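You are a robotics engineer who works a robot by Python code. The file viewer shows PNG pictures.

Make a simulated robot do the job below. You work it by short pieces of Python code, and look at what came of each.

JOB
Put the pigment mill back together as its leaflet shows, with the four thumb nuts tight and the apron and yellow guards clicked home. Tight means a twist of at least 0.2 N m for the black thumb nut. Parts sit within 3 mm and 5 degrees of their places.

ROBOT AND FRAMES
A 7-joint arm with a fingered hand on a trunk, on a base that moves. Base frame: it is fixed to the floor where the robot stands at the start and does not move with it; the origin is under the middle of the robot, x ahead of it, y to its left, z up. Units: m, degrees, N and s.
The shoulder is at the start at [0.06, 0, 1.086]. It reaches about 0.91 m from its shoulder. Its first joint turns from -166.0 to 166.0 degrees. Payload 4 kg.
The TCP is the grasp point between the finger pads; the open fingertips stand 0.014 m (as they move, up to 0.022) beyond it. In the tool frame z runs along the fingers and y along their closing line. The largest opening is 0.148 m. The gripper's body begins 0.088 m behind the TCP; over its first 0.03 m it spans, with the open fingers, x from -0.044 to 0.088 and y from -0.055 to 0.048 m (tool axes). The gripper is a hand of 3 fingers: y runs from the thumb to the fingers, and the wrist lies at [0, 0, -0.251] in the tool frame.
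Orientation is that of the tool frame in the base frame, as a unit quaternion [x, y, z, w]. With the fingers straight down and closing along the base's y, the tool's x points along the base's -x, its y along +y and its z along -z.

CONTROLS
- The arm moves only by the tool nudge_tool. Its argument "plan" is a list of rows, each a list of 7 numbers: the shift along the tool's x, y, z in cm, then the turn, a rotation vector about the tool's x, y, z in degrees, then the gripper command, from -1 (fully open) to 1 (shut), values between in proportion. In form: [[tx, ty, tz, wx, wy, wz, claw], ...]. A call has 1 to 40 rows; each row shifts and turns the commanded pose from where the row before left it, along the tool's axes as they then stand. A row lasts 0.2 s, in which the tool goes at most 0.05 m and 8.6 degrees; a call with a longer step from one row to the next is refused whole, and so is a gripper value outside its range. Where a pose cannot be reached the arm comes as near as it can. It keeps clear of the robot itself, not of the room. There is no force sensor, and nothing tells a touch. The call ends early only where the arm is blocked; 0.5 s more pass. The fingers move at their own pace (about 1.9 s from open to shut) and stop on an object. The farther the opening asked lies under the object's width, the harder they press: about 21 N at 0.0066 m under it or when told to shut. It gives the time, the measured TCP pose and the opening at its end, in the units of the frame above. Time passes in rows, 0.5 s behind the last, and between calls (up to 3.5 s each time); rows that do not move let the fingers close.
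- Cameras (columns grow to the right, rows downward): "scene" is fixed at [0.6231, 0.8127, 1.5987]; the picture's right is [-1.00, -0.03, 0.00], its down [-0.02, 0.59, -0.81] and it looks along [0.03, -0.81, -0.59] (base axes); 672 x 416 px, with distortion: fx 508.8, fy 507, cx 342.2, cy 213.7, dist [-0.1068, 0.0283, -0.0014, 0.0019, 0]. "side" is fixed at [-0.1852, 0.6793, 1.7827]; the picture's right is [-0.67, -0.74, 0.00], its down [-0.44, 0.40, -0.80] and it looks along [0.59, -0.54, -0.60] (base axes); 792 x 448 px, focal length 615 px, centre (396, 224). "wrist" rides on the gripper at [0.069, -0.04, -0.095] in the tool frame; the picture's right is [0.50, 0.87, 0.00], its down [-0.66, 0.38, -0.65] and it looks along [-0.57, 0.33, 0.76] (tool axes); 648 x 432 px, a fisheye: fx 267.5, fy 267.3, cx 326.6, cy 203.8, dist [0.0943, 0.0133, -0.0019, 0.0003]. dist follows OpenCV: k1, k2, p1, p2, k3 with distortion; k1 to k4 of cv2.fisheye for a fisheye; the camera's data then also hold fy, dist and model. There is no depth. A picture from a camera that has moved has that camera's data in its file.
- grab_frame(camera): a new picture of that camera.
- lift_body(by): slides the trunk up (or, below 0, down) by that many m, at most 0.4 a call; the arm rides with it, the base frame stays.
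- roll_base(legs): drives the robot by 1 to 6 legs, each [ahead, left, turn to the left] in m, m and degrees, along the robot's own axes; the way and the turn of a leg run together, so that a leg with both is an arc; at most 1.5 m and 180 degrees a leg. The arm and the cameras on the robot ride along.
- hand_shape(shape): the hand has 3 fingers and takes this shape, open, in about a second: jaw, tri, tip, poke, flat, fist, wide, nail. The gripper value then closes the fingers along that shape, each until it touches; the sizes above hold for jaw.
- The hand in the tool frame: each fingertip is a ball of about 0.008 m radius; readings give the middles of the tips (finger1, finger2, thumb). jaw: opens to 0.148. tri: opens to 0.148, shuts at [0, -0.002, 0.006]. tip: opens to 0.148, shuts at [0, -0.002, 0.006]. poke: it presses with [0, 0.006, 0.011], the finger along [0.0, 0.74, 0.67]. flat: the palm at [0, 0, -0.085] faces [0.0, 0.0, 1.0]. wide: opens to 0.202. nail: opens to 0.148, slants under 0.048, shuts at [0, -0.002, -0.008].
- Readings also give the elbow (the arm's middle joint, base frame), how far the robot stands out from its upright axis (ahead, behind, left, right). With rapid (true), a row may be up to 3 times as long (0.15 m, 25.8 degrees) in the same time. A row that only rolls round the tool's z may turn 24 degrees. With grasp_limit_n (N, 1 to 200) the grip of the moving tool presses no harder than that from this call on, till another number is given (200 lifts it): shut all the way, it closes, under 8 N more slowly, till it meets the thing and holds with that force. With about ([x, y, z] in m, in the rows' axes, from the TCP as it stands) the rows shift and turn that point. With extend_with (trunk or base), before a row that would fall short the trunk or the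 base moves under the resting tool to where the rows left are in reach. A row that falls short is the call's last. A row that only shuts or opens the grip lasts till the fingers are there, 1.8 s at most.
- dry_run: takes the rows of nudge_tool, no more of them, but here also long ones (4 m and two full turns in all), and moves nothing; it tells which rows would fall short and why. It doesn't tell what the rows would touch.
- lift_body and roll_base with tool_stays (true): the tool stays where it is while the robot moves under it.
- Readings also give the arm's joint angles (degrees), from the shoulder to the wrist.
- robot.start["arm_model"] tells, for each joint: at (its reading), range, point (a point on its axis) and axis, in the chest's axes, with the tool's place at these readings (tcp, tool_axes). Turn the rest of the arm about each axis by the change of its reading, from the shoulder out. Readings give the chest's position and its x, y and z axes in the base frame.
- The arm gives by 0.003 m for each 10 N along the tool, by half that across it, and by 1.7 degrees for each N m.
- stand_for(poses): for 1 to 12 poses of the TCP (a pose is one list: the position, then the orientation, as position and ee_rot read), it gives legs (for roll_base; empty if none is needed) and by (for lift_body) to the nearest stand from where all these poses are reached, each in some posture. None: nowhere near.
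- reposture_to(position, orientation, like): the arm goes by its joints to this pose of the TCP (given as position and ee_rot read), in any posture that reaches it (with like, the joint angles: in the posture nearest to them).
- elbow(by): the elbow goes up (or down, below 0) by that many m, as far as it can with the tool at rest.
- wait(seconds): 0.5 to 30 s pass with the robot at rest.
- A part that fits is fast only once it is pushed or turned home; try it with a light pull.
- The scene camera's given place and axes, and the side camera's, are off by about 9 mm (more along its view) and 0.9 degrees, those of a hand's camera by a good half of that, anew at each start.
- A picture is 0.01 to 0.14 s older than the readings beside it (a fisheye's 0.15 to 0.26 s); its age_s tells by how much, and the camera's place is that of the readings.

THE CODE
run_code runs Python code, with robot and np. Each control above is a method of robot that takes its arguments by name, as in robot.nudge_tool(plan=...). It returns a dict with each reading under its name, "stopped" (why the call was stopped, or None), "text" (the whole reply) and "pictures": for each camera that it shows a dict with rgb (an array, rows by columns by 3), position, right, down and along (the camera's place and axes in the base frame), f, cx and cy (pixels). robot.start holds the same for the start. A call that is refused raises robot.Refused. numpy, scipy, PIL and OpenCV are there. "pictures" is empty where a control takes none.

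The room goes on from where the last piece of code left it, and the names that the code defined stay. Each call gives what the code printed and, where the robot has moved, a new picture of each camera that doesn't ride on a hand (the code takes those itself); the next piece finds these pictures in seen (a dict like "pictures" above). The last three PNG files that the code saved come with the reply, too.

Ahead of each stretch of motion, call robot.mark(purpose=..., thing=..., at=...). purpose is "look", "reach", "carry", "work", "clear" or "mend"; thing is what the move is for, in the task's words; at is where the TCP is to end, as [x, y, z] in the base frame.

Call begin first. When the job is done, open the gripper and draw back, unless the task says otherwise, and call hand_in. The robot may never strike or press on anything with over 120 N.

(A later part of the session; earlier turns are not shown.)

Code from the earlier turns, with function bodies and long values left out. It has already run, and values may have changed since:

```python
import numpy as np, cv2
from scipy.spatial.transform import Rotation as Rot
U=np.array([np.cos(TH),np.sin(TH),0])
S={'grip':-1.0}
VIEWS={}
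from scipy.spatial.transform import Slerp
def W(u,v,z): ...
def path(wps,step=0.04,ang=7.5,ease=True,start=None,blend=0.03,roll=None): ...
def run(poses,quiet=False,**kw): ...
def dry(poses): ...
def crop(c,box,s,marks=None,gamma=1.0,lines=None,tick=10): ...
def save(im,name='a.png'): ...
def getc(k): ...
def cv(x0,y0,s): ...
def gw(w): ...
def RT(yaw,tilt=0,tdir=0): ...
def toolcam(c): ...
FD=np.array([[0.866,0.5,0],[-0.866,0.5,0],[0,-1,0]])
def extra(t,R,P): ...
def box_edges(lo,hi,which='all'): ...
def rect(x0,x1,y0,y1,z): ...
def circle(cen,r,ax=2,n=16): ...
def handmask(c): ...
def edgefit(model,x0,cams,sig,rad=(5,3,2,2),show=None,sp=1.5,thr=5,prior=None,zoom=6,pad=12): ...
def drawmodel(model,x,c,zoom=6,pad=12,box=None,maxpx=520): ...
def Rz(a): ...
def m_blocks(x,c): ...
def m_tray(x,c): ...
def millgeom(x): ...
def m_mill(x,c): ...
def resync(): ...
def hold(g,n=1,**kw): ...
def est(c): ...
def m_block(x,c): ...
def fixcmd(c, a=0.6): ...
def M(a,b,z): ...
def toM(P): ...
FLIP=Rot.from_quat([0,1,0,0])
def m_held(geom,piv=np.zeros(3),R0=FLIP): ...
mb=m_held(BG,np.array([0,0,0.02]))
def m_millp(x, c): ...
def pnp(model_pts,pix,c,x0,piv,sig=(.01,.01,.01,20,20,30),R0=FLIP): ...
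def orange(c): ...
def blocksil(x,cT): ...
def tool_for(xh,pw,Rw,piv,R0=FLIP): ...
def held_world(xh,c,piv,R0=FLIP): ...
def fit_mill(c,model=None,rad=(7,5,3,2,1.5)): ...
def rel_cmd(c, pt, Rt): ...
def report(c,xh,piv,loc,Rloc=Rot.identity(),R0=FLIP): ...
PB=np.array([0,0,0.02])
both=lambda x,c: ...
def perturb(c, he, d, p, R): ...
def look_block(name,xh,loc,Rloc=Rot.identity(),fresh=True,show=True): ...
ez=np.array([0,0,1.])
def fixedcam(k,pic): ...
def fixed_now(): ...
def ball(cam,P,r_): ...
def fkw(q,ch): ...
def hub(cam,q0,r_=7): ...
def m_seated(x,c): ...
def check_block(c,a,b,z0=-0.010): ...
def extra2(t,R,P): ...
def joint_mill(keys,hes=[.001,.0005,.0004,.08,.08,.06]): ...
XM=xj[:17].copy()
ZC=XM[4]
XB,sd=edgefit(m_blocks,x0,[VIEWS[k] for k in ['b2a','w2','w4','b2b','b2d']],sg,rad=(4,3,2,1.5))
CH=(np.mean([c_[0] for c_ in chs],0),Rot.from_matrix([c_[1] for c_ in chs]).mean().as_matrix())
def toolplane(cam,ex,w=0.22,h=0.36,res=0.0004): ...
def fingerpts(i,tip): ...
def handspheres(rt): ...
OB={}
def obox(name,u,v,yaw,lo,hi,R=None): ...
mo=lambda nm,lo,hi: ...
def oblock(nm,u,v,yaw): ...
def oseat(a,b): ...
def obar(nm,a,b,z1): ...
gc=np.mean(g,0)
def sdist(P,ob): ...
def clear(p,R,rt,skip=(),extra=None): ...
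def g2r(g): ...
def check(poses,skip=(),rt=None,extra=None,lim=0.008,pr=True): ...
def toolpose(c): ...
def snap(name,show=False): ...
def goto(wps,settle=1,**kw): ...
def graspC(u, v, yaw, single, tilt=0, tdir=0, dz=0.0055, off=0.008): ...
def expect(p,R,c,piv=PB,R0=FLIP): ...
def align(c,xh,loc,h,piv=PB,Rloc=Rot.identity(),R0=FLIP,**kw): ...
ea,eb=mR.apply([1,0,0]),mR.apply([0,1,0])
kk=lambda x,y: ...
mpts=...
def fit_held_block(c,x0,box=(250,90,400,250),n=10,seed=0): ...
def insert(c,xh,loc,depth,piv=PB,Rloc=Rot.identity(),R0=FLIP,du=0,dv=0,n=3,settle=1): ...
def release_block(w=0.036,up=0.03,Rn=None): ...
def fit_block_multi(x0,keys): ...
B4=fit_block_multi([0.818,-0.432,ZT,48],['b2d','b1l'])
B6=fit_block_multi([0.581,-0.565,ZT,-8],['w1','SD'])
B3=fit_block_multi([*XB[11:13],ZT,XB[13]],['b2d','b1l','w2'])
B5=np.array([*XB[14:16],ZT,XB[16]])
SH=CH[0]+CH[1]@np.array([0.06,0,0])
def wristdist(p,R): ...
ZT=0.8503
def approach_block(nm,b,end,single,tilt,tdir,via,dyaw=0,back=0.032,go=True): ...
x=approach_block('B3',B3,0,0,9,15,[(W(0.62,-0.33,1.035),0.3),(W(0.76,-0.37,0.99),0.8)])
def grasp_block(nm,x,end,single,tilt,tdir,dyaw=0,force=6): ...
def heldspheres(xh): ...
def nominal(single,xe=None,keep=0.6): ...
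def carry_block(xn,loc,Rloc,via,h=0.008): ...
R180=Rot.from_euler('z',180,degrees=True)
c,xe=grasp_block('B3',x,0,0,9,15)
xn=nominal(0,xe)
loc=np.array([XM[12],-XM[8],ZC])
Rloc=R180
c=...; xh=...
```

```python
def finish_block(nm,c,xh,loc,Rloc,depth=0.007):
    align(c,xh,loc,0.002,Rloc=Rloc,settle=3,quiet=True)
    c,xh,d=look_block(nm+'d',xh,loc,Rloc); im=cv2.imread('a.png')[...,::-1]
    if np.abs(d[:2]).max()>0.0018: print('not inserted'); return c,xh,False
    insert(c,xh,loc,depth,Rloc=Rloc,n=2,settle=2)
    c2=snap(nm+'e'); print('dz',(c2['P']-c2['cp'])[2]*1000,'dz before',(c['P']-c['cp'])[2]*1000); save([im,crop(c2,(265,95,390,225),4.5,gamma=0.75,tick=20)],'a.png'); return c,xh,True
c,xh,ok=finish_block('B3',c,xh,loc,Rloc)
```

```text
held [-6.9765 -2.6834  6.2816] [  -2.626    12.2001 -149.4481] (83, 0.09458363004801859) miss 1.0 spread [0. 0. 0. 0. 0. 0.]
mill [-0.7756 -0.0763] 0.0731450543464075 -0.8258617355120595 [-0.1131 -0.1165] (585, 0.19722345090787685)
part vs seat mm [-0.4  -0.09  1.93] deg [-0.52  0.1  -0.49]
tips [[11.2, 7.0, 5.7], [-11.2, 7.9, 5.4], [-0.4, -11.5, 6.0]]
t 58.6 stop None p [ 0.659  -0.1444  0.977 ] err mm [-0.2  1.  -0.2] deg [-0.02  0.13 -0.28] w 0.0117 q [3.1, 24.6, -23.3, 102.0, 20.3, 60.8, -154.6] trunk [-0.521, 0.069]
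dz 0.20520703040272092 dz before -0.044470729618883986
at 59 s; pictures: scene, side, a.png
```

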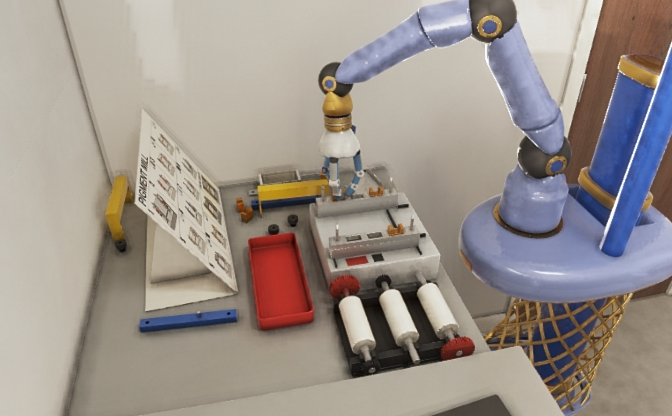

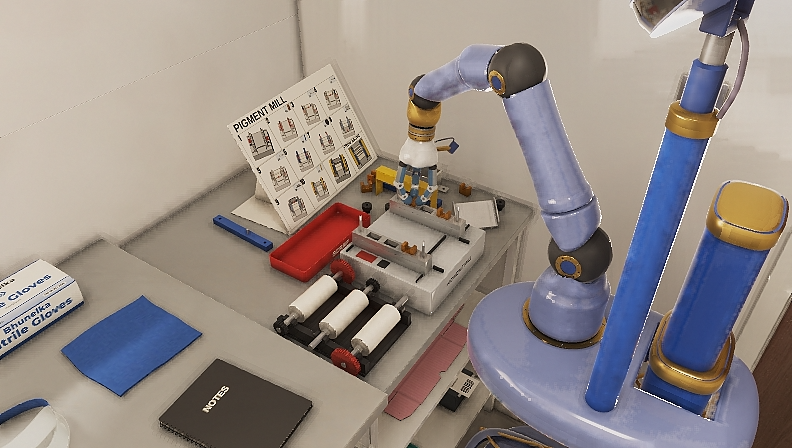

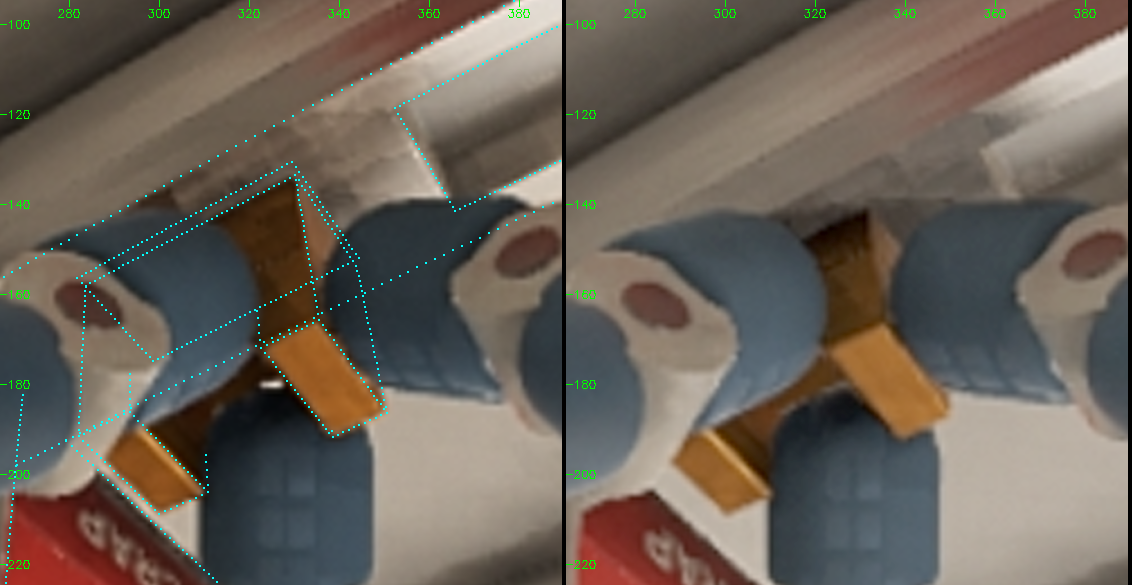

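```python
def verify_seat(nm,a,b):
    c=snap(nm+'f'); hm=handmask(c); c['hm']=hm&~(cv2.dilate(orange(c),np.ones((5,5)))>0); fit_mill(c); c['hm']=hm
    x=check_block(c,a,b,-0.014); fixcmd(c); oseat(a,b); return c,drawmodel(m_seated,x,c,4,15)
release_block(w=0.028,Rn=RT(22),up=0.048); c,im=verify_seat('B3',XM[12],-XM[8])
def guardgeom(L,Wd,H,t=0.002):
    E=rect(-L/2,L/2,-Wd/2,Wd/2,H)
    for s in(-1,1):
        E+=[(np.array([s*L/2,y,0.004]),np.array([s*L/2,y,H])) for y in(-Wd/2,Wd/2)]
    return E,[((-L/2,-Wd/2,H-0.02),(L/2,Wd/2,H)),((-L/2,-Wd/2,0),(-L/2+t,Wd/2,H)),((L/2-t,-Wd/2,0),(L/2,Wd/2,H))]
def m_guard(x,c):
    E,Bx=guardgeom(*x[3:6]); return [(E,Bx,W(x[0],x[1],ZT),Rz(x[2]))]
xg,sd=edgefit(m_guard,[gc[0],gc[1],-2.5,0.175,0.027,0.082],[VIEWS[k] for k in ['w1','w2','B3a','b1l','b2d']],[.003,.003,1,.004,.002,.003],rad=(5,4,3,2,1.5)); print(xg,edgefit.q)
obox('guard1',xg[0],xg[1],xg[2],(-xg[3]/2,-xg[4]/2,ZT),(xg[3]/2,xg[4]/2,ZT+xg[5]))
B4=fit_block_multi(B4,['B3a']); print(B4)
for dy in (0,-8,-15):
    for tilt,tdir in [(10,-25),(13,-50)]:
        p,R=graspC(B4[0],B4[1],B4[3]+dy,1,tilt,tdir,dz=0.0045); print(dy,tilt,wristdist(p,R),end=' '); check([(p-R.apply([0,0,h]),R,gw(0.036)) for h in (0.06,0.03,0.015,0)],skip=['B4','table'])
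save([im,drawmodel(m_guard,xg,VIEWS['b1l'],4,10,maxpx=500),drawmodel(m_guard,xg,VIEWS['b2d'],4,10,maxpx=500)],'a.png')
```

```text
t 61.2 stop None p [ 0.659  -0.1459  1.0259] err mm [-0.2 -0.5  0.7] deg [ 0.25 -0.03 -0.04] w 0.0446 q [-6.9, 19.3, -29.3, 100.7, 10.7, 62.6, -137.9] trunk [-0.521, 0.069]
mill [-1.28   -0.3411] -0.0028599765487750117 -0.27379002986340245 [-0.1127  0.0306] (592, 0.18368332301215834)
seated [  0.1092  -0.0442 -12.0036] [-0.8328 -0.0664  0.1335] (95, 0.1540009811127934)
[ 0.6923 -0.436  -2.9302  0.1779  0.0271  0.0823] (507, 0.14907956614387052)
[ 0.8164 -0.4316  0.8497 46.2329]
0 10 0.6435694133885627 clearance mm {'B5': (4.6, 3), 'guard1': (1.1, 3)}
0 13 0.6385143354806301 clearance mm {'B5': (5.9, 3), 'guard1': (2.0, 3)}
-8 10 0.6445470535196116 clearance mm {'B5': (3.3, 3), 'guard1': (5.7, 3)}
-8 13 0.639465590740125 clearance mm {'B5': (4.6, 3), 'guard1': (6.6, 3)}
-15 10 0.6453360609247242 clearance mm {'B5': (2.5, 3)}
-15 13 0.6402271410943045 clearance mm {'B5': (3.9, 3)}
at 61 s; pictures: scene, side, a.png
```

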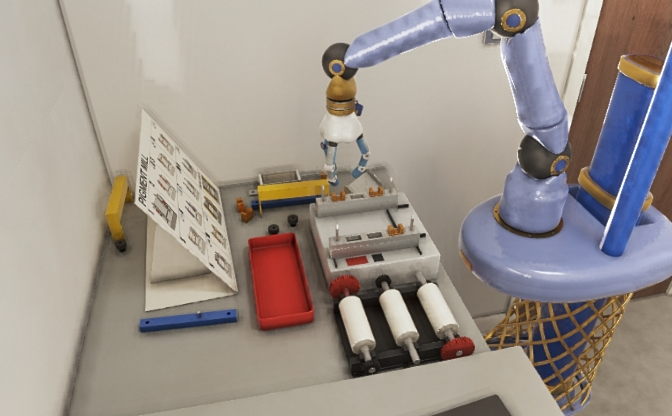

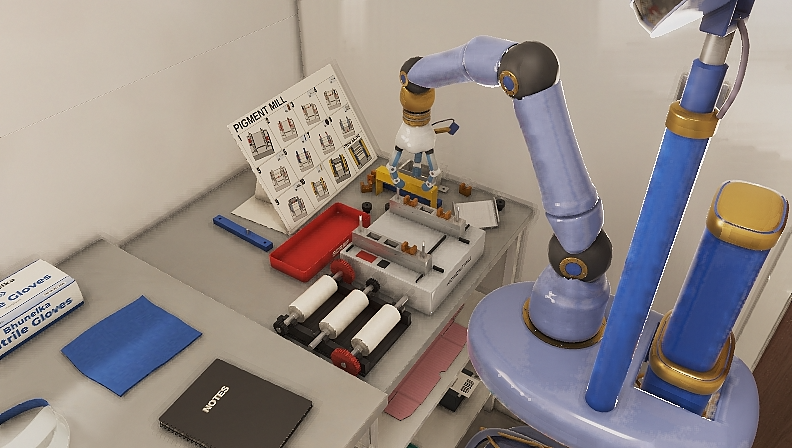

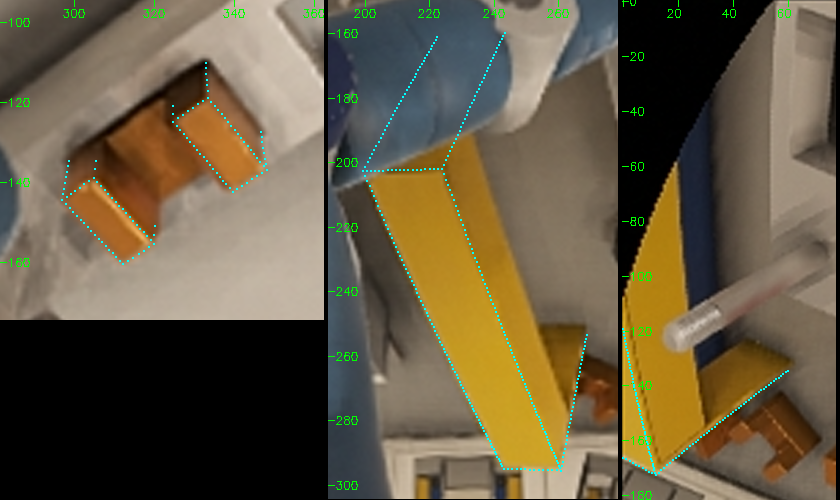

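```python
x=approach_block('B4',B4,0,1,13,-45,[(W(0.72,-0.37,1.02),0.6),(W(0.80,-0.41,0.965),1.0)],dyaw=-7)
```

```text
clearance mm {'B5': (4.6, 8), 'guard1': (5.9, 8)}
dry: every row is in reach
fingertips at the last pose, as now bent (base frame): [[0.877, -0.186, 0.864], [0.925, -0.163, 0.871], [0.92, -0.217, 0.876]]
t 63.7 stop None p [ 0.8992 -0.1845  0.9061] err mm [-0.5  1.  -2.2] deg [-0.11  0.15  0.14] w 0.0428 q [7.3, 62.9, -26.4, 47.6, 19.7, 61.5, -124.9] trunk [-0.521, 0.069]
[ 0.8144 -0.432   0.85   46.4574] (82, 0.3588725302996756)
at 64 s; pictures: scene, side, a.png
```

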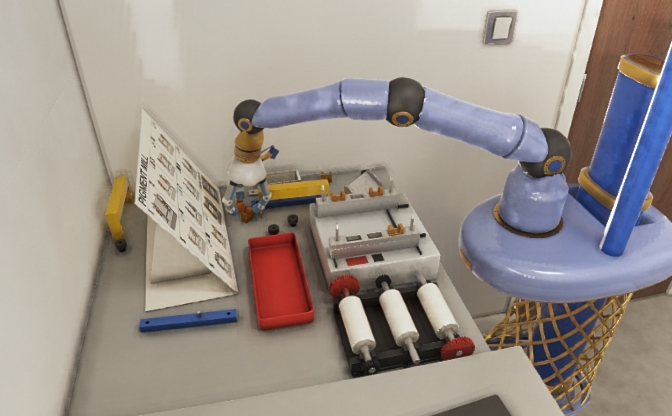

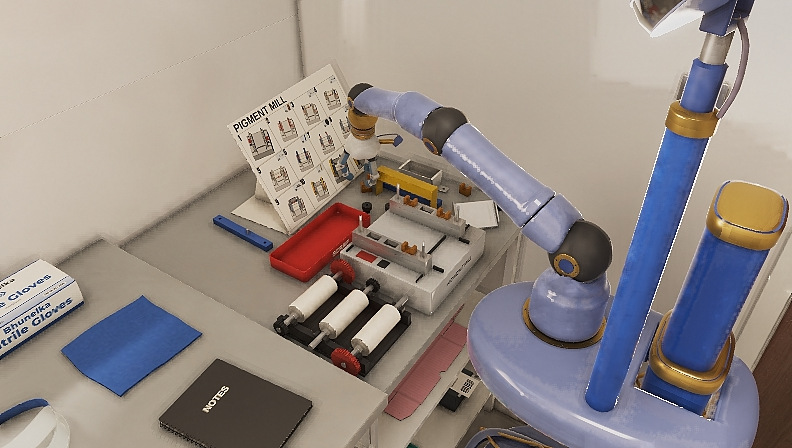

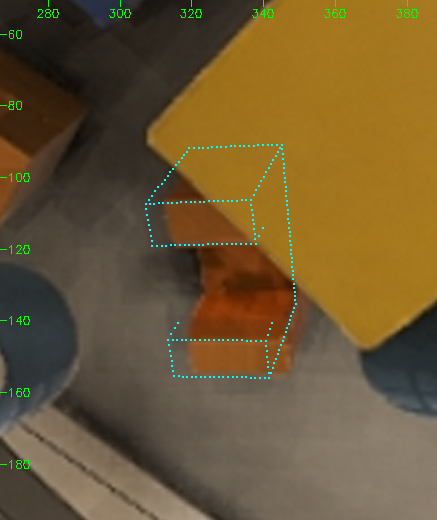

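```python
c=VIEWS['B4a']
def yellow(c):
    im=c['rgb'].astype(np.float32); r_,g_,b_=im[...,0],im[...,1],im[...,2]
    return ((g_>0.66*r_)&(r_>1.12*g_)&(g_>2.2*b_)&(r_>50)).astype(np.uint8)
c['hm']=handmask(c)&~(cv2.dilate(cv2.morphologyEx(yellow(c),cv2.MORPH_OPEN,np.ones((5,5))),np.ones((5,5)))>0)
x,sd=edgefit(m_block,[0.8128,-0.430,ZT,46.5],[c],[.002,.002,.0004,2],rad=(3,2,1.5)); print(x,edgefit.q); im0=drawmodel(m_block,x,c,4,20)
xg2,sd=edgefit(m_guard,xg,[c],[.003,.003,.3,0,0,0.0005],rad=(10,7,4,2)); print(xg2)
if edgefit.q[1]<0.3 and np.hypot(x[0]-0.8128,x[1]+0.43)<0.0015:
    c,xe=grasp_block('B4',x,0,1,13,-45,dyaw=-7)
    xn=nominal(1,xe,0.9); print(xn); loc=np.array([0,-XM[8],ZC]); Rloc=Rot.identity()
    if S['r']['width']>0.006 and carry_block(xn,loc,Rloc,[(S['cp']-S['cR'].apply([0,0,0.04]),0.0),(W(0.80,-0.41,0.975),0.1),(W(0.68,-0.35,1.045),0.7)],h=0.01):
        c,xh,d=look_block('B4c',xn,loc,Rloc)
save(im0,'b.png')
```

```text
[ 0.8121 -0.43    0.8501 46.851 ] (85, 0.26657523938493605)
[ 0.6929 -0.4352 -2.896   0.1779  0.0271  0.0823]
at 64 s; pictures: b.png
```

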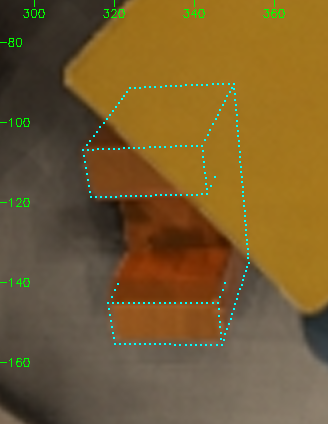

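```python
obox('guard1',xg2[0],xg2[1],xg2[2],(-xg[3]/2,-xg[4]/2,ZT),(xg[3]/2,xg[4]/2,ZT+xg[5])); oblock('B5',B5[0]-0.002,B5[1],B5[3])
p,R=graspC(x[0],x[1],x[3]-8,1,13,-45,dz=0.0045); m_=check(path([(p,R,gw(0.036))],step=0.008),skip=['B4','table'])
if m_>0.002:
    c,xe=grasp_block('B4',x,0,1,13,-45,dyaw=-8)
    xn=nominal(1,xe,0.9); print(xn); loc=np.array([0,-XM[8],ZC]); Rloc=Rot.identity()
    if S['r']['width']>0.006 and carry_block(xn,loc,Rloc,[(S['cp']-S['cR'].apply([0,0,0.04]),0.0),(W(0.80,-0.41,0.975),0.1),(W(0.68,-0.35,1.045),0.7)],h=0.01):
        c,xh,d=look_block('B4c',xn,loc,Rloc)
```

```text
clearance mm {'B5': (6.1, 4), 'guard1': (4.9, 4)}
t 66.0 stop None p [ 0.9024 -0.1878  0.8763] err mm [ 0.9  0.9 -0.9] deg [-0.25  0.14  0.04] w 0.0146 q [7.9, 65.5, -25.6, 47.7, 19.8, 58.7, -124.5] trunk [-0.521, 0.069]
[[14.2, 7.3, 5.0], [-11.2, 6.2, 5.7], [-1.1, -15.5, 6.7]]
expected [ 7.4341 -4.0991  6.3952] [-12.6739   3.6353 -37.7384]
[  0.0078  -0.0045   0.0045 -11.391    3.0523 -29.8962]
clearance mm {'cheekR': (7.0, 9), 'guard1': (7.5, 0)}
dry: every row is in reach
fingertips at the last pose, as now bent (base frame): [[0.621, -0.138, 0.986], [0.644, -0.146, 0.987], [0.628, -0.164, 0.99]]
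t 69.2 stop None p [ 0.6324 -0.1475  0.9928] err mm [ 1.1  0.9 -0.3] deg [ 0.19 -0.17 -0.08] w 0.0141 q [-31.0, 20.0, -48.9, 112.6, 5.1, 50.8, -78.1] trunk [-0.521, 0.069]
held [ 8.1962 -5.5528  3.0375] [ -5.8796  -3.0008 -33.8892] (126, 0.2405696231244614) miss 365.0 spread [0.  0.1 0.3 5.5 2.2 1.3]
mill [-1.1741  0.5342] 0.04357561229879636 0.22278994848808858 [-0.0519  0.1912] (423, 0.14113766301730285)
part vs seat mm [ 2.92 -2.23 11.81] deg [-6.6  -4.35  4.26]
tips [[11.8, 7.0, 4.9], [-10.4, 5.8, 4.9], [-0.4, -14.2, 4.9]]
at 69 s; pictures: scene, side, a.png
```

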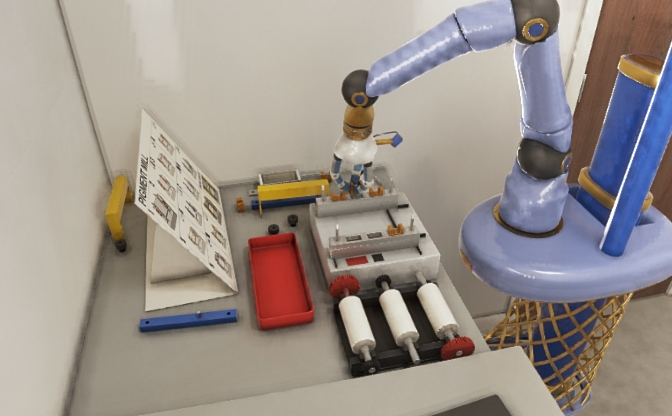

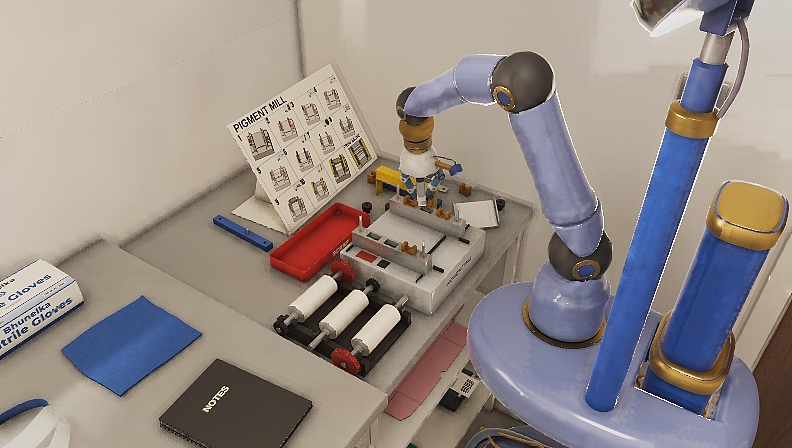

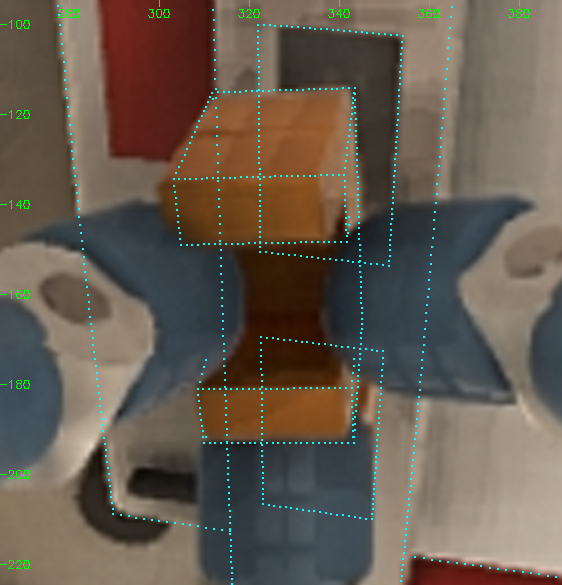

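```python
def fit_held_block(c,x0,n=14,seed=0):
    rng=np.random.default_rng(seed); best=[]; x0=np.array(x0,float); cT=toolcam(c)
    s0=blocksil(x0,cT); im=c['rgb'].astype(np.float32)
    om=(orange(c)*(im[...,1]>0.42*im[...,0])*(im[...,1]<0.7*im[...,0])*cv2.dilate(s0,np.ones((17,17)))).astype(np.uint8); om=cv2.erode(om,np.ones((2,2)))
    k,lab=cv2.connectedComponents(om); keep=[i for i in range(1,k) if (s0[lab==i]>0).mean()>0.5]; om=np.isin(lab,keep).astype(np.float32)
    for i in range(n):
        xs=x0+(0 if i==0 else rng.normal(size=6)*[.0012,.0012,.0012,4,4,3])
        x,sd=edgefit(mb,xs,[c],[.003,.003,.003,8,8,8],rad=((6,4,3,2,1.5) if i%2 else (4,3,2,1.5)) if i else (3,2,1.5),sp=2.0,prior=x0)
        x,sd=edgefit(mb,x,[c],[.003,.003,.003,8,8,8],rad=(1.25,1.25),prior=x0); miss=(om*(1-cv2.dilate(blocksil(x,cT),np.ones((2,2))))).sum()
        best.append((edgefit.q[0]*(1-edgefit.q[1])-0.3*miss,miss,x,sd,edgefit.q))
    best.sort(key=lambda b:-b[0]); b=best[0]; print('held',b[2][:3]*1000,b[2][3:],b[4],'miss',b[1],'spread',np.round(np.std([k[2] for k in best[:3]],0)*[1e3,1e3,1e3,1,1,1],1))
    Rl_=Rot.from_rotvec(b[2][3:],degrees=True)*FLIP; print('tips in block',np.round((Rl_.inv().apply(np.array(c['tips'])-b[2][:3])+PB)*1000,1).tolist())
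    return b[2]
kk=cv(265,95,4.5); c=VIEWS['B4c']
xs,e=pnp(mpts,[kk(*q) for q in [(213,93),(353,87),(158,183),(325,175),(323,240),(198,388),(348,387),(204,441),(348,440)]],c,xh,PB); print(xs,e)
c,xh,d=look_block('B4c',xs,loc,Rloc,fresh=False)
```

```text
[  0.0073  -0.0056   0.0043  -9.7257  -1.4718 -37.2547] 1.4321154108506562
held [ 6.8411 -5.6132  5.2351] [ -9.7909  -1.8023 -37.4316] (133, 0.19178207539498404) miss 0.0 spread [0. 0. 0. 0. 0. 0.]
tips in block [[3.7, 12.9, 18.1], [20.6, -1.5, 18.8], [0.6, -11.0, 22.0]]
mill [-1.1741  0.5342] 0.04357561229879636 0.22278994848808858 [-0.0519  0.1912] (423, 0.14113766301730285)
part vs seat mm [ 3.88 -1.95  9.68] deg [-2.6  -3.83  7.82]
tips [[11.8, 7.0, 4.9], [-10.4, 5.8, 4.9], [-0.4, -14.2, 4.9]]
at 69 s; pictures: a.png
```

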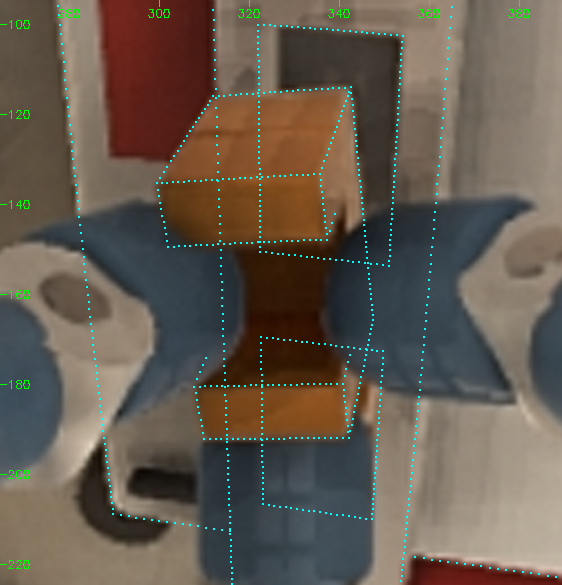

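```python
c,xh,ok=finish_block('B4',c,xh,loc,Rloc,depth=0.0035)
```

```text
held [ 6.6203 -5.4744  5.5545] [ -9.563   -0.5188 -37.0093] (133, 0.22209810304047284) miss 0.0 spread [0. 0. 0. 0. 0. 0.]
tips in block [[4.1, 13.4, 18.7], [20.9, -1.0, 18.2], [0.4, -11.0, 22.3]]
mill [-1.1026  0.6926] -0.045278091081407235 0.3742126101409343 [0.0368 0.1099] (387, 0.14074192592402446)
part vs seat mm [-0.25 -0.4   1.36] deg [-0.13  1.4  -0.35]
tips [[11.4, 7.7, 4.6], [-10.6, 6.5, 6.2], [-0.4, -14.2, 4.9]]
t 72.1 stop None p [ 0.63   -0.1475  0.9816] err mm [1.  1.4 1.3] deg [ 0.04  0.19 -0.13] w 0.0137 q [-28.7, 24.7, -49.6, 109.8, 11.0, 55.4, -76.7] trunk [-0.521, 0.069]
dz 0.8343083514688043 dz before 0.07135622309539791
at 72 s; pictures: scene, side, a.png
```

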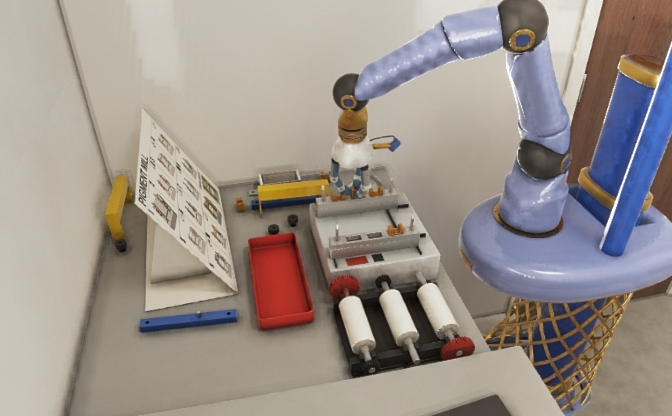

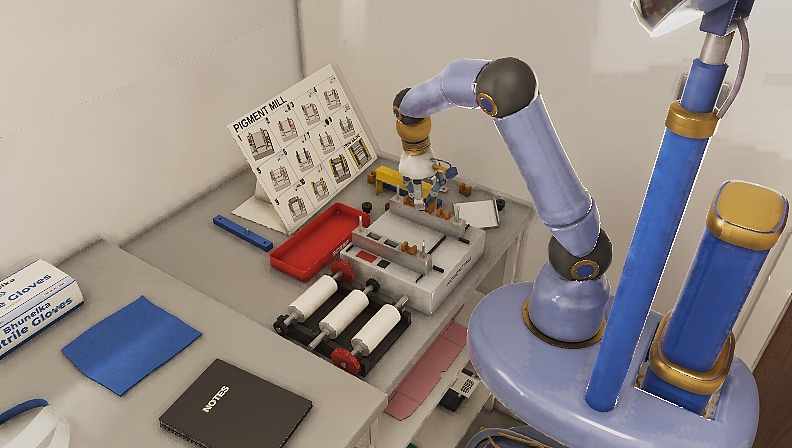

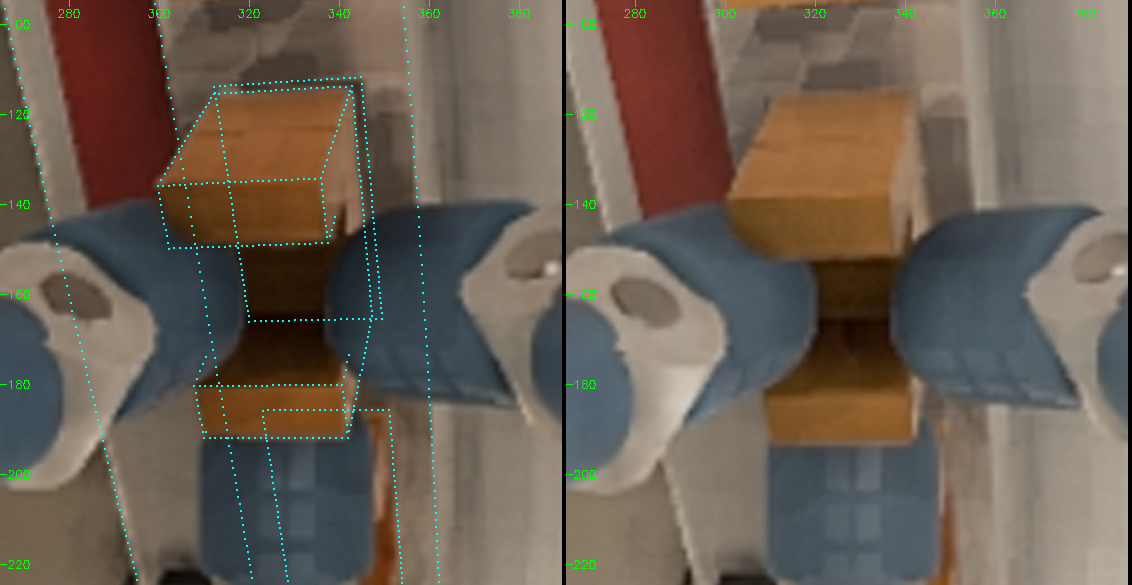

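```python
c,xh2,d=look_block('B4e',xh,loc,Rloc,fresh=False,show=False)
save([drawmodel(both,xh2,c,9,box=(295,103,357,160),maxpx=800),crop(c,(295,103,357,160),9,gamma=0.75)],'a.png')
```

```text
held [ 6.1894 -5.1447  4.6479] [ -7.675    2.0608 -36.7584] (132, 0.19903203329119806) miss 0.0 spread [0. 0. 0. 0. 0. 0.]
tips in block [[3.5, 13.3, 18.2], [20.9, -0.9, 18.1], [0.4, -10.1, 20.8]]
mill [-1.6481  0.7045] -0.014695621803692771 -0.15757377622582128 [0.0107 0.2169] (406, 0.13359355424654765)
part vs seat mm [-0.52  0.15 -1.29] deg [-0.88  3.23 -0.77]
tips [[11.4, 7.7, 4.6], [-10.9, 6.9, 6.5], [-0.2, -13.0, 5.2]]
at 72 s; pictures: a.png
```

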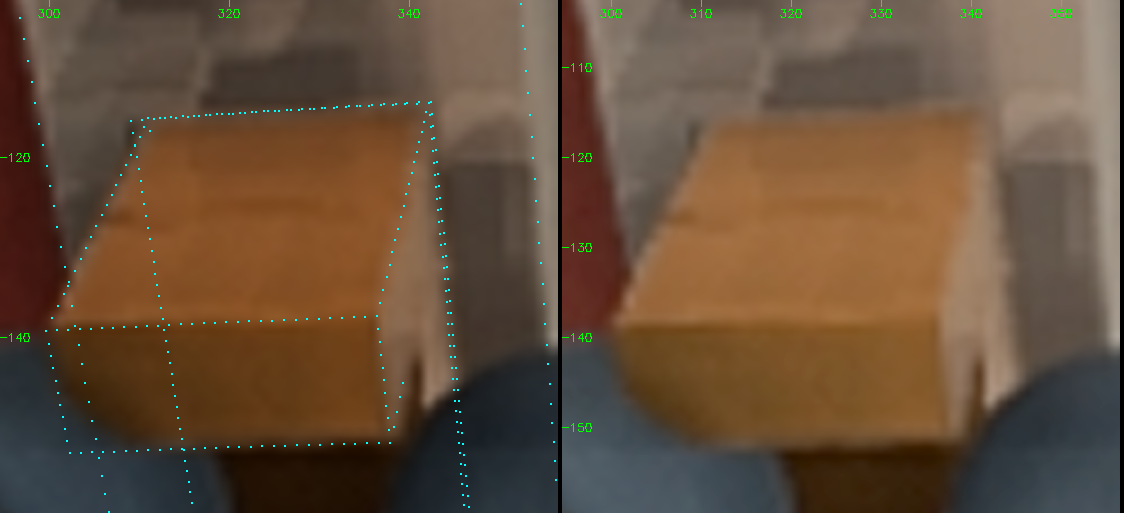

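```python
p0,R0_=S['cp'].copy(),S['cR']; s_=0.0012*ea-0.0003*eb
run([(p0+0.0008*ez+0.6*s_,R0_,1),(p0+0.0005*ez+s_,R0_,1),(p0-0.0005*ez+s_,R0_,1),(p0-0.0012*ez+0.8*s_,R0_,1),(p0-0.0012*ez+0.8*s_,R0_,1),(p0-0.0012*ez+0.8*s_,R0_,1)])
c,xh3,d=look_block('B4g',xh2,loc,Rloc,show=False); print((c['P']-c['cp'])*1000)
save(crop(c,(285,100,365,200),5.5,gamma=0.75),'a.png')
```

```text
t 73.4 stop None p [ 0.6311 -0.1475  0.9818] err mm [1.1 1.4 2.7] deg [ 0.01  0.08 -0.12] w 0.0134 q [-28.4, 24.8, -49.4, 109.6, 11.2, 55.4, -76.8] trunk [-0.521, 0.069]
held [ 6.2184 -5.0528  4.2244] [ -7.1281   2.881  -36.0322] (130, 0.1929121738133574) miss 1.0 spread [0. 0. 0. 0. 0. 0.]
tips in block [[3.3, 13.2, 17.9], [19.6, -0.5, 18.8], [0.5, -10.2, 20.4]]
mill [-1.004   0.2317] -0.01691990459865622 0.6473627858444853 [0.0482 0.1205] (413, 0.14352615019467768)
part vs seat mm [-0.38 -0.19 -1.43] deg [-1.11  4.1  -1.59]
tips [[11.4, 7.7, 4.6], [-9.8, 6.2, 5.7], [-0.2, -13.0, 5.2]]
[0.5907 0.6046 2.2389]
at 73 s; pictures: scene, side, a.png
```

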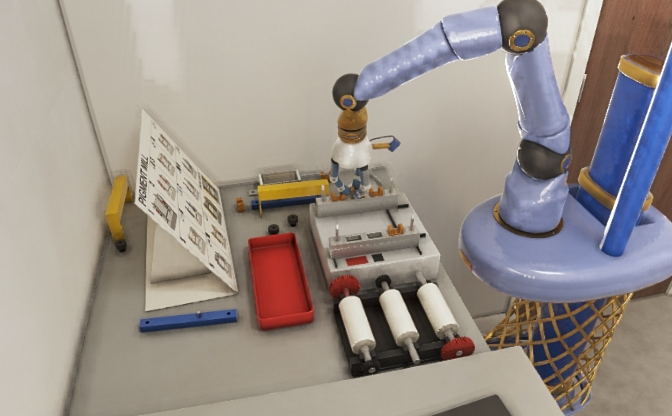

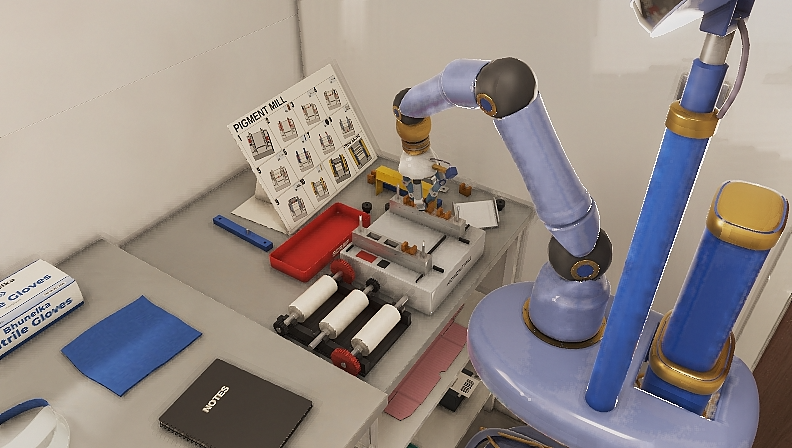

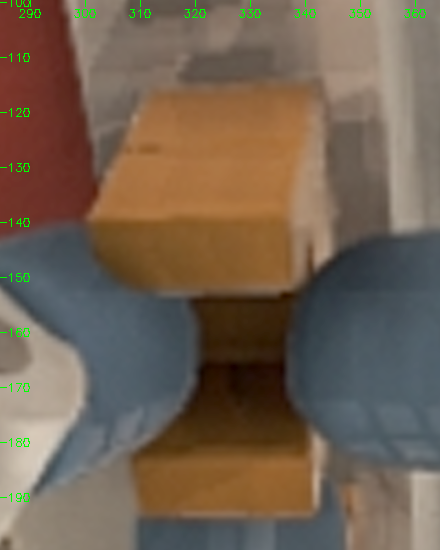

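```python
robot.mark(purpose='mend',thing='bearing block',at=list(S['cp']))
mp,mR=c['mill']; pt,Rt=tool_for(xh3,mp+mR.apply(loc+[0.0003,0,0.001]),mR,PB)
c0=VIEWS['B4d']; off=c0['cp']-c0['P']; Rt=Rt*c['Rt'].inv()*c['cR']
run([(S['cp']+0.004*ez,S['cR'],1),(pt+off,Rt,1)]+[(pt+off,Rt,1)]*3)
c,xh,d=look_block('B4h',xh3,loc,Rloc,show=False)
save([drawmodel(both,xh,c,9,box=(295,103,357,160),maxpx=800),crop(c,(295,103,357,160),9,gamma=0.75)],'a.png')
```

```text
t 74.5 stop None p [ 0.6281 -0.1489  0.9857] err mm [-0.6  0.8  1.3] deg [ 0.13 -0.17  0.13] w 0.0118 q [-28.9, 20.4, -49.6, 113.5, 11.0, 50.5, -78.7] trunk [-0.521, 0.069]
held [ 5.872  -5.1519  5.9938] [ -9.0436   1.5698 -35.8158] (127, 0.1809181970277164) miss 0.0 spread [0.  0.  0.1 0.  0.  0. ]
tips in block [[3.1, 13.7, 19.2], [19.4, 0.0, 19.9], [0.5, -9.0, 21.8]]
mill [-1.4139  0.3357] -0.001965300243133128 1.0984459421946369 [-0.0478  0.1118] (419, 0.1442761355456222)
part vs seat mm [ 1.06 -0.23  0.08] deg [ 1.5  -2.06  0.22]
tips [[11.4, 7.7, 4.6], [-9.8, 6.2, 5.7], [0.1, -12.3, 5.6]]
at 75 s; pictures: scene, side, a.png
```

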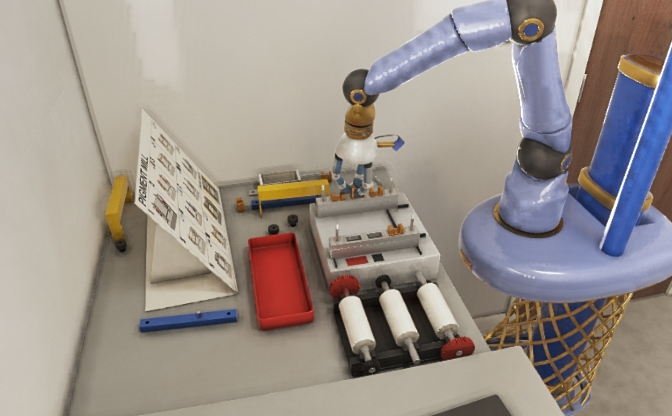

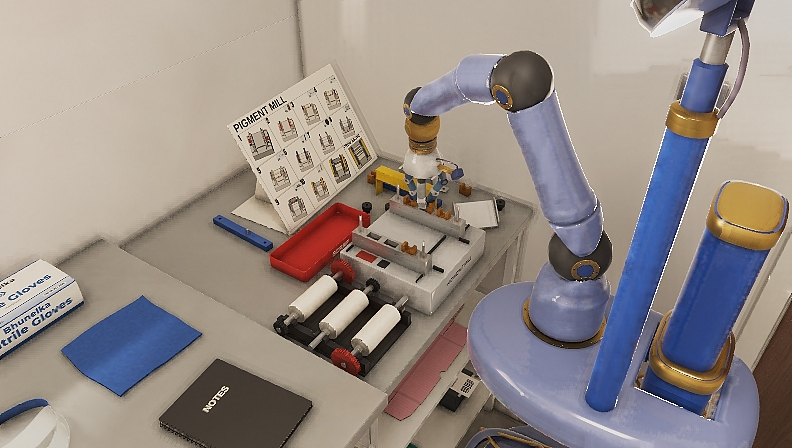

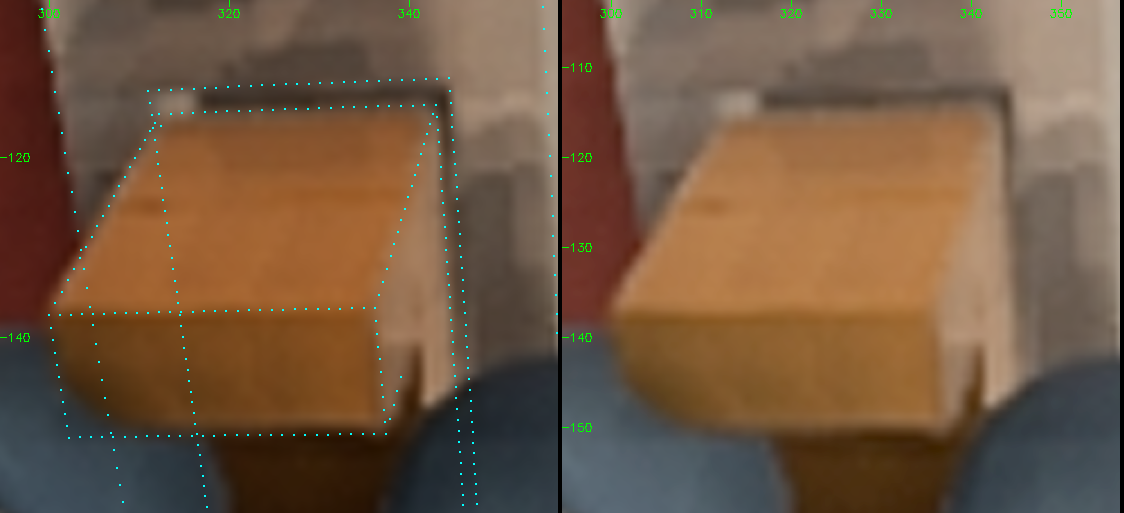

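```python
p0,R0_=S['cp'].copy(),S['cR']; s_=-0.0006*ea+0.0001*eb
run([(p0+s_,R0_,1),(p0-0.001*ez+s_,R0_,1),(p0-0.003*ez+s_,R0_,1),(p0-0.0045*ez+s_,R0_,1),(p0-0.0045*ez+s_,R0_,1),(p0-0.0045*ez+s_,R0_,1)])
c=snap('B4i'); print((c['P']-c['cp'])*1000)
save(crop(c,(285,100,365,200),5.5,gamma=0.75),'a.png')
```

```text
t 75.8 stop None p [ 0.6296 -0.1485  0.9806] err mm [1.5 1.2 0.7] deg [ 0.05 -0.04  0.  ] w 0.0117 q [-28.4, 20.9, -49.1, 113.9, 11.5, 49.7, -79.1] trunk [-0.521, 0.069]
[0.8233 0.4483 0.2212]
at 76 s; pictures: scene, side, a.png
```

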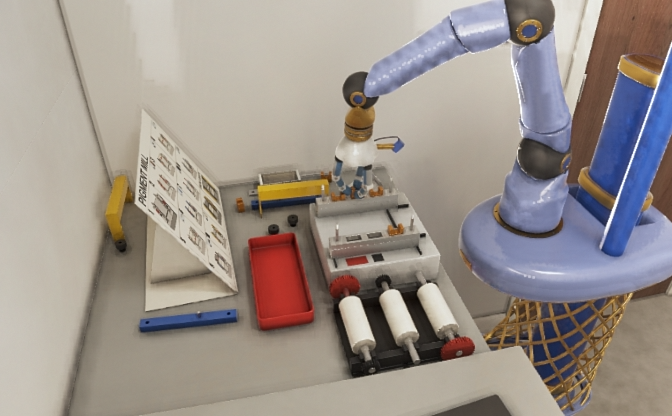

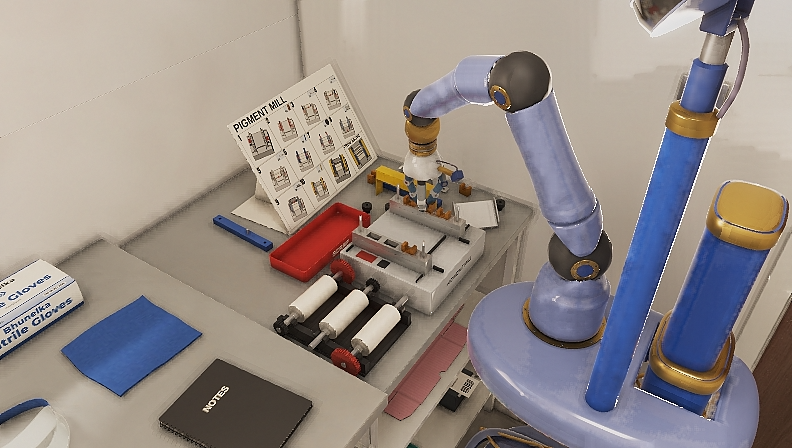

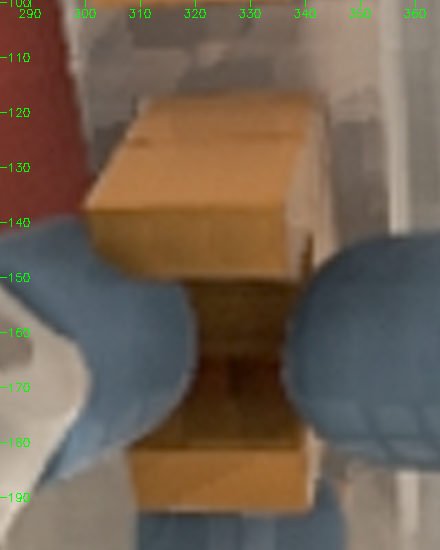

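```python
release_block(w=0.022,Rn=RT(-40),up=0.045); c,im=verify_seat('B4',0,-XM[8]); save(im,'b.png')
x=approach_block('B5',B5+[-0.002,0,0,0],0,0,19,-50,[(W(0.68,-0.37,1.035),0.4),(W(0.805,-0.455,0.975),1.0)])
```

```text
t 78.4 stop None p [ 0.6292 -0.1484  1.0251] err mm [1.1 1.3 0.2] deg [0.02 0.11 0.03] w 0.0454 q [-23.6, 17.8, -48.7, 107.4, 15.3, 61.7, -81.0] trunk [-0.521, 0.069]
mill [-1.4697  0.3668] 0.07142844150002903 0.38165784954867366 [-0.1732  0.1448] (334, 0.12540639100481085)
seated [ -0.1122   0.0149 -12.3054] [-0.0883  0.0099 -0.0911] (101, 0.1460112805115188)
clearance mm {'barR': (0.1, 10), 'guard1': (0.9, 10)}
dry: every row is in reach
fingertips at the last pose, as now bent (base frame): [[0.912, -0.207, 0.861], [0.953, -0.237, 0.878], [0.905, -0.259, 0.869]]
t 81.2 stop None p [ 0.9128 -0.2268  0.9046] err mm [ 0.5  0.2 -0.3] deg [-0.19  0.03  0.07] w 0.0438 q [3.6, 65.5, -41.3, 50.5, 32.6, 56.4, -70.5] trunk [-0.521, 0.069]
[ 0.8272 -0.481   0.8503 97.8346] (21, 0.1205287708236667)
at 81 s; pictures: scene, side, b.png, a.png
```

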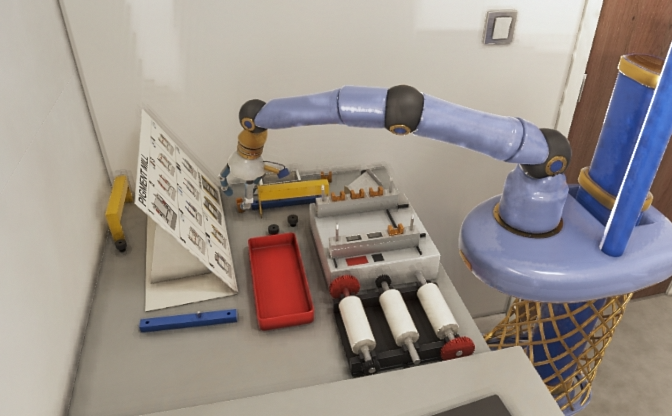

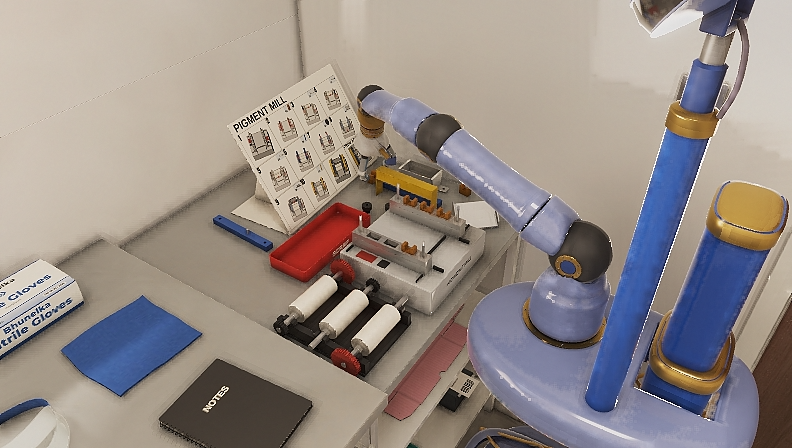

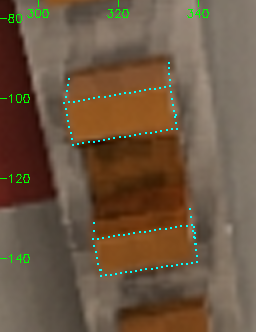

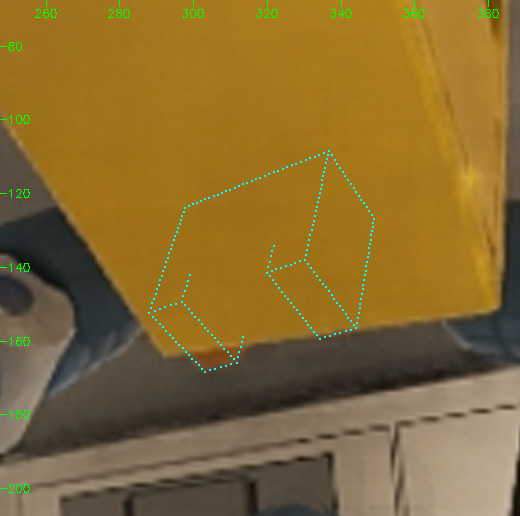

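```python
c=VIEWS['B4a']; xb=edgefit(m_block,[0.826,-0.481,ZT,97.5],[c],[.003,.003,.0004,3],rad=(6,4,3,2,1.5))[0]; print(xb,edgefit.q)
def bargeom(o=None,L=0.19,Wd=0.022,H=0.014,pin=0.0225,ph=0.014):
    E=box_edges((-L/2,-Wd/2,0),(L/2,Wd/2,H))+circle([0.08,0,H],0.0036,n=10)+circle([-0.08,0,H],0.0036,n=10); Bx=[((-L/2,-Wd/2,0),(L/2,Wd/2,H)),(np.array([pin,0,0]),0.003,2,H,H+ph)]
    return E,Bx
def m_bar(x,c):
    E,Bx=bargeom(None,*x[3:6]); return [(E,Bx,W(x[0],x[1],ZT),Rz(x[2]))]
for k in ['w2','B4a']: VIEWS[k]['hm']=handmask(VIEWS[k])&~(cv2.dilate(cv2.morphologyEx(yellow(VIEWS[k]),cv2.MORPH_OPEN,np.ones((5,5))),np.ones((3,3)))>0)
xbR,sd=edgefit(m_bar,[0.703,-0.478,-2.2,0.19,0.022,0.014],[VIEWS[k] for k in ['w1','w2','B4a']],[.003,.003,1,.004,.002,.002],rad=(5,4,3,2,1.5)); print(xbR,edgefit.q)
obox('barR',xbR[0],xbR[1],xbR[2],(-xbR[3]/2,-xbR[4]/2,ZT),(xbR[3]/2,xbR[4]/2,ZT+xbR[5]))
save([drawmodel(lambda x_,c_:m_block(xb,c_)+m_bar(xbR,c_),None,c,4,box=(200,0,340,140),maxpx=600),crop(VIEWS['B5a'],(0,0,648,432),1.2,tick=50)],'a.png')
out=[]
for dy in (-10,0,10,20):
  for tilt,tdir in [(14,-24),(15,-45),(16,-55),(18,-65),(20,-75),(19,-50)]:
    p,R=graspC(xb[0],xb[1],xb[3]+dy,0,tilt,tdir,dz=0.004); cl=clear(p,R,0.024); out.append((dy,tilt,tdir,round(wristdist(p,R),3),round(cl['barR']*1000,1),round(cl['guard1']*1000,1),round(cl['leaf']*1000,1)))
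for o in out: print(*o)
```

```text
[ 0.8257 -0.4798  0.8503 96.5716] (168, 0.12833164799652666)
[ 0.7037 -0.4776 -2.1823  0.1876  0.0227  0.0144] (434, 0.22309782278523158)
-10 14 -24 0.647 -0.5 9.9 25.4
-10 15 -45 0.648 -0.1 11.4 25.2
-10 16 -55 0.65 0.2 12.4 24.9
-10 18 -65 0.652 0.5 8.9 24.7
-10 20 -75 0.658 1.1 6.0 23.8
-10 19 -50 0.635 -0.2 9.7 25.7
0 14 -24 0.646 0.6 8.0 24.6
0 15 -45 0.646 1.1 7.3 24.1
0 16 -55 0.648 1.4 8.0 23.4
0 18 -65 0.65 1.9 9.1 22.3
0 20 -75 0.656 2.6 12.1 20.7
0 19 -50 0.634 1.0 2.2 24.6
10 14 -24 0.644 2.2 2.2 24.2
10 15 -45 0.645 2.8 6.6 22.6
10 16 -55 0.647 3.2 9.0 21.5
10 18 -65 0.649 3.7 8.7 20.3
10 20 -75 0.655 4.5 10.1 18.5
10 19 -50 0.633 2.8 2.2 23.5
20 14 -24 0.643 4.4 -6.6 23.8
20 15 -45 0.644 5.0 -2.3 21.8
20 16 -55 0.646 5.4 0.9 20.5
20 18 -65 0.648 6.0 3.9 19.1
20 20 -75 0.654 6.8 5.6 17.2
20 19 -50 0.632 5.1 -0.4 22.4
at 81 s; pictures: a.png
```

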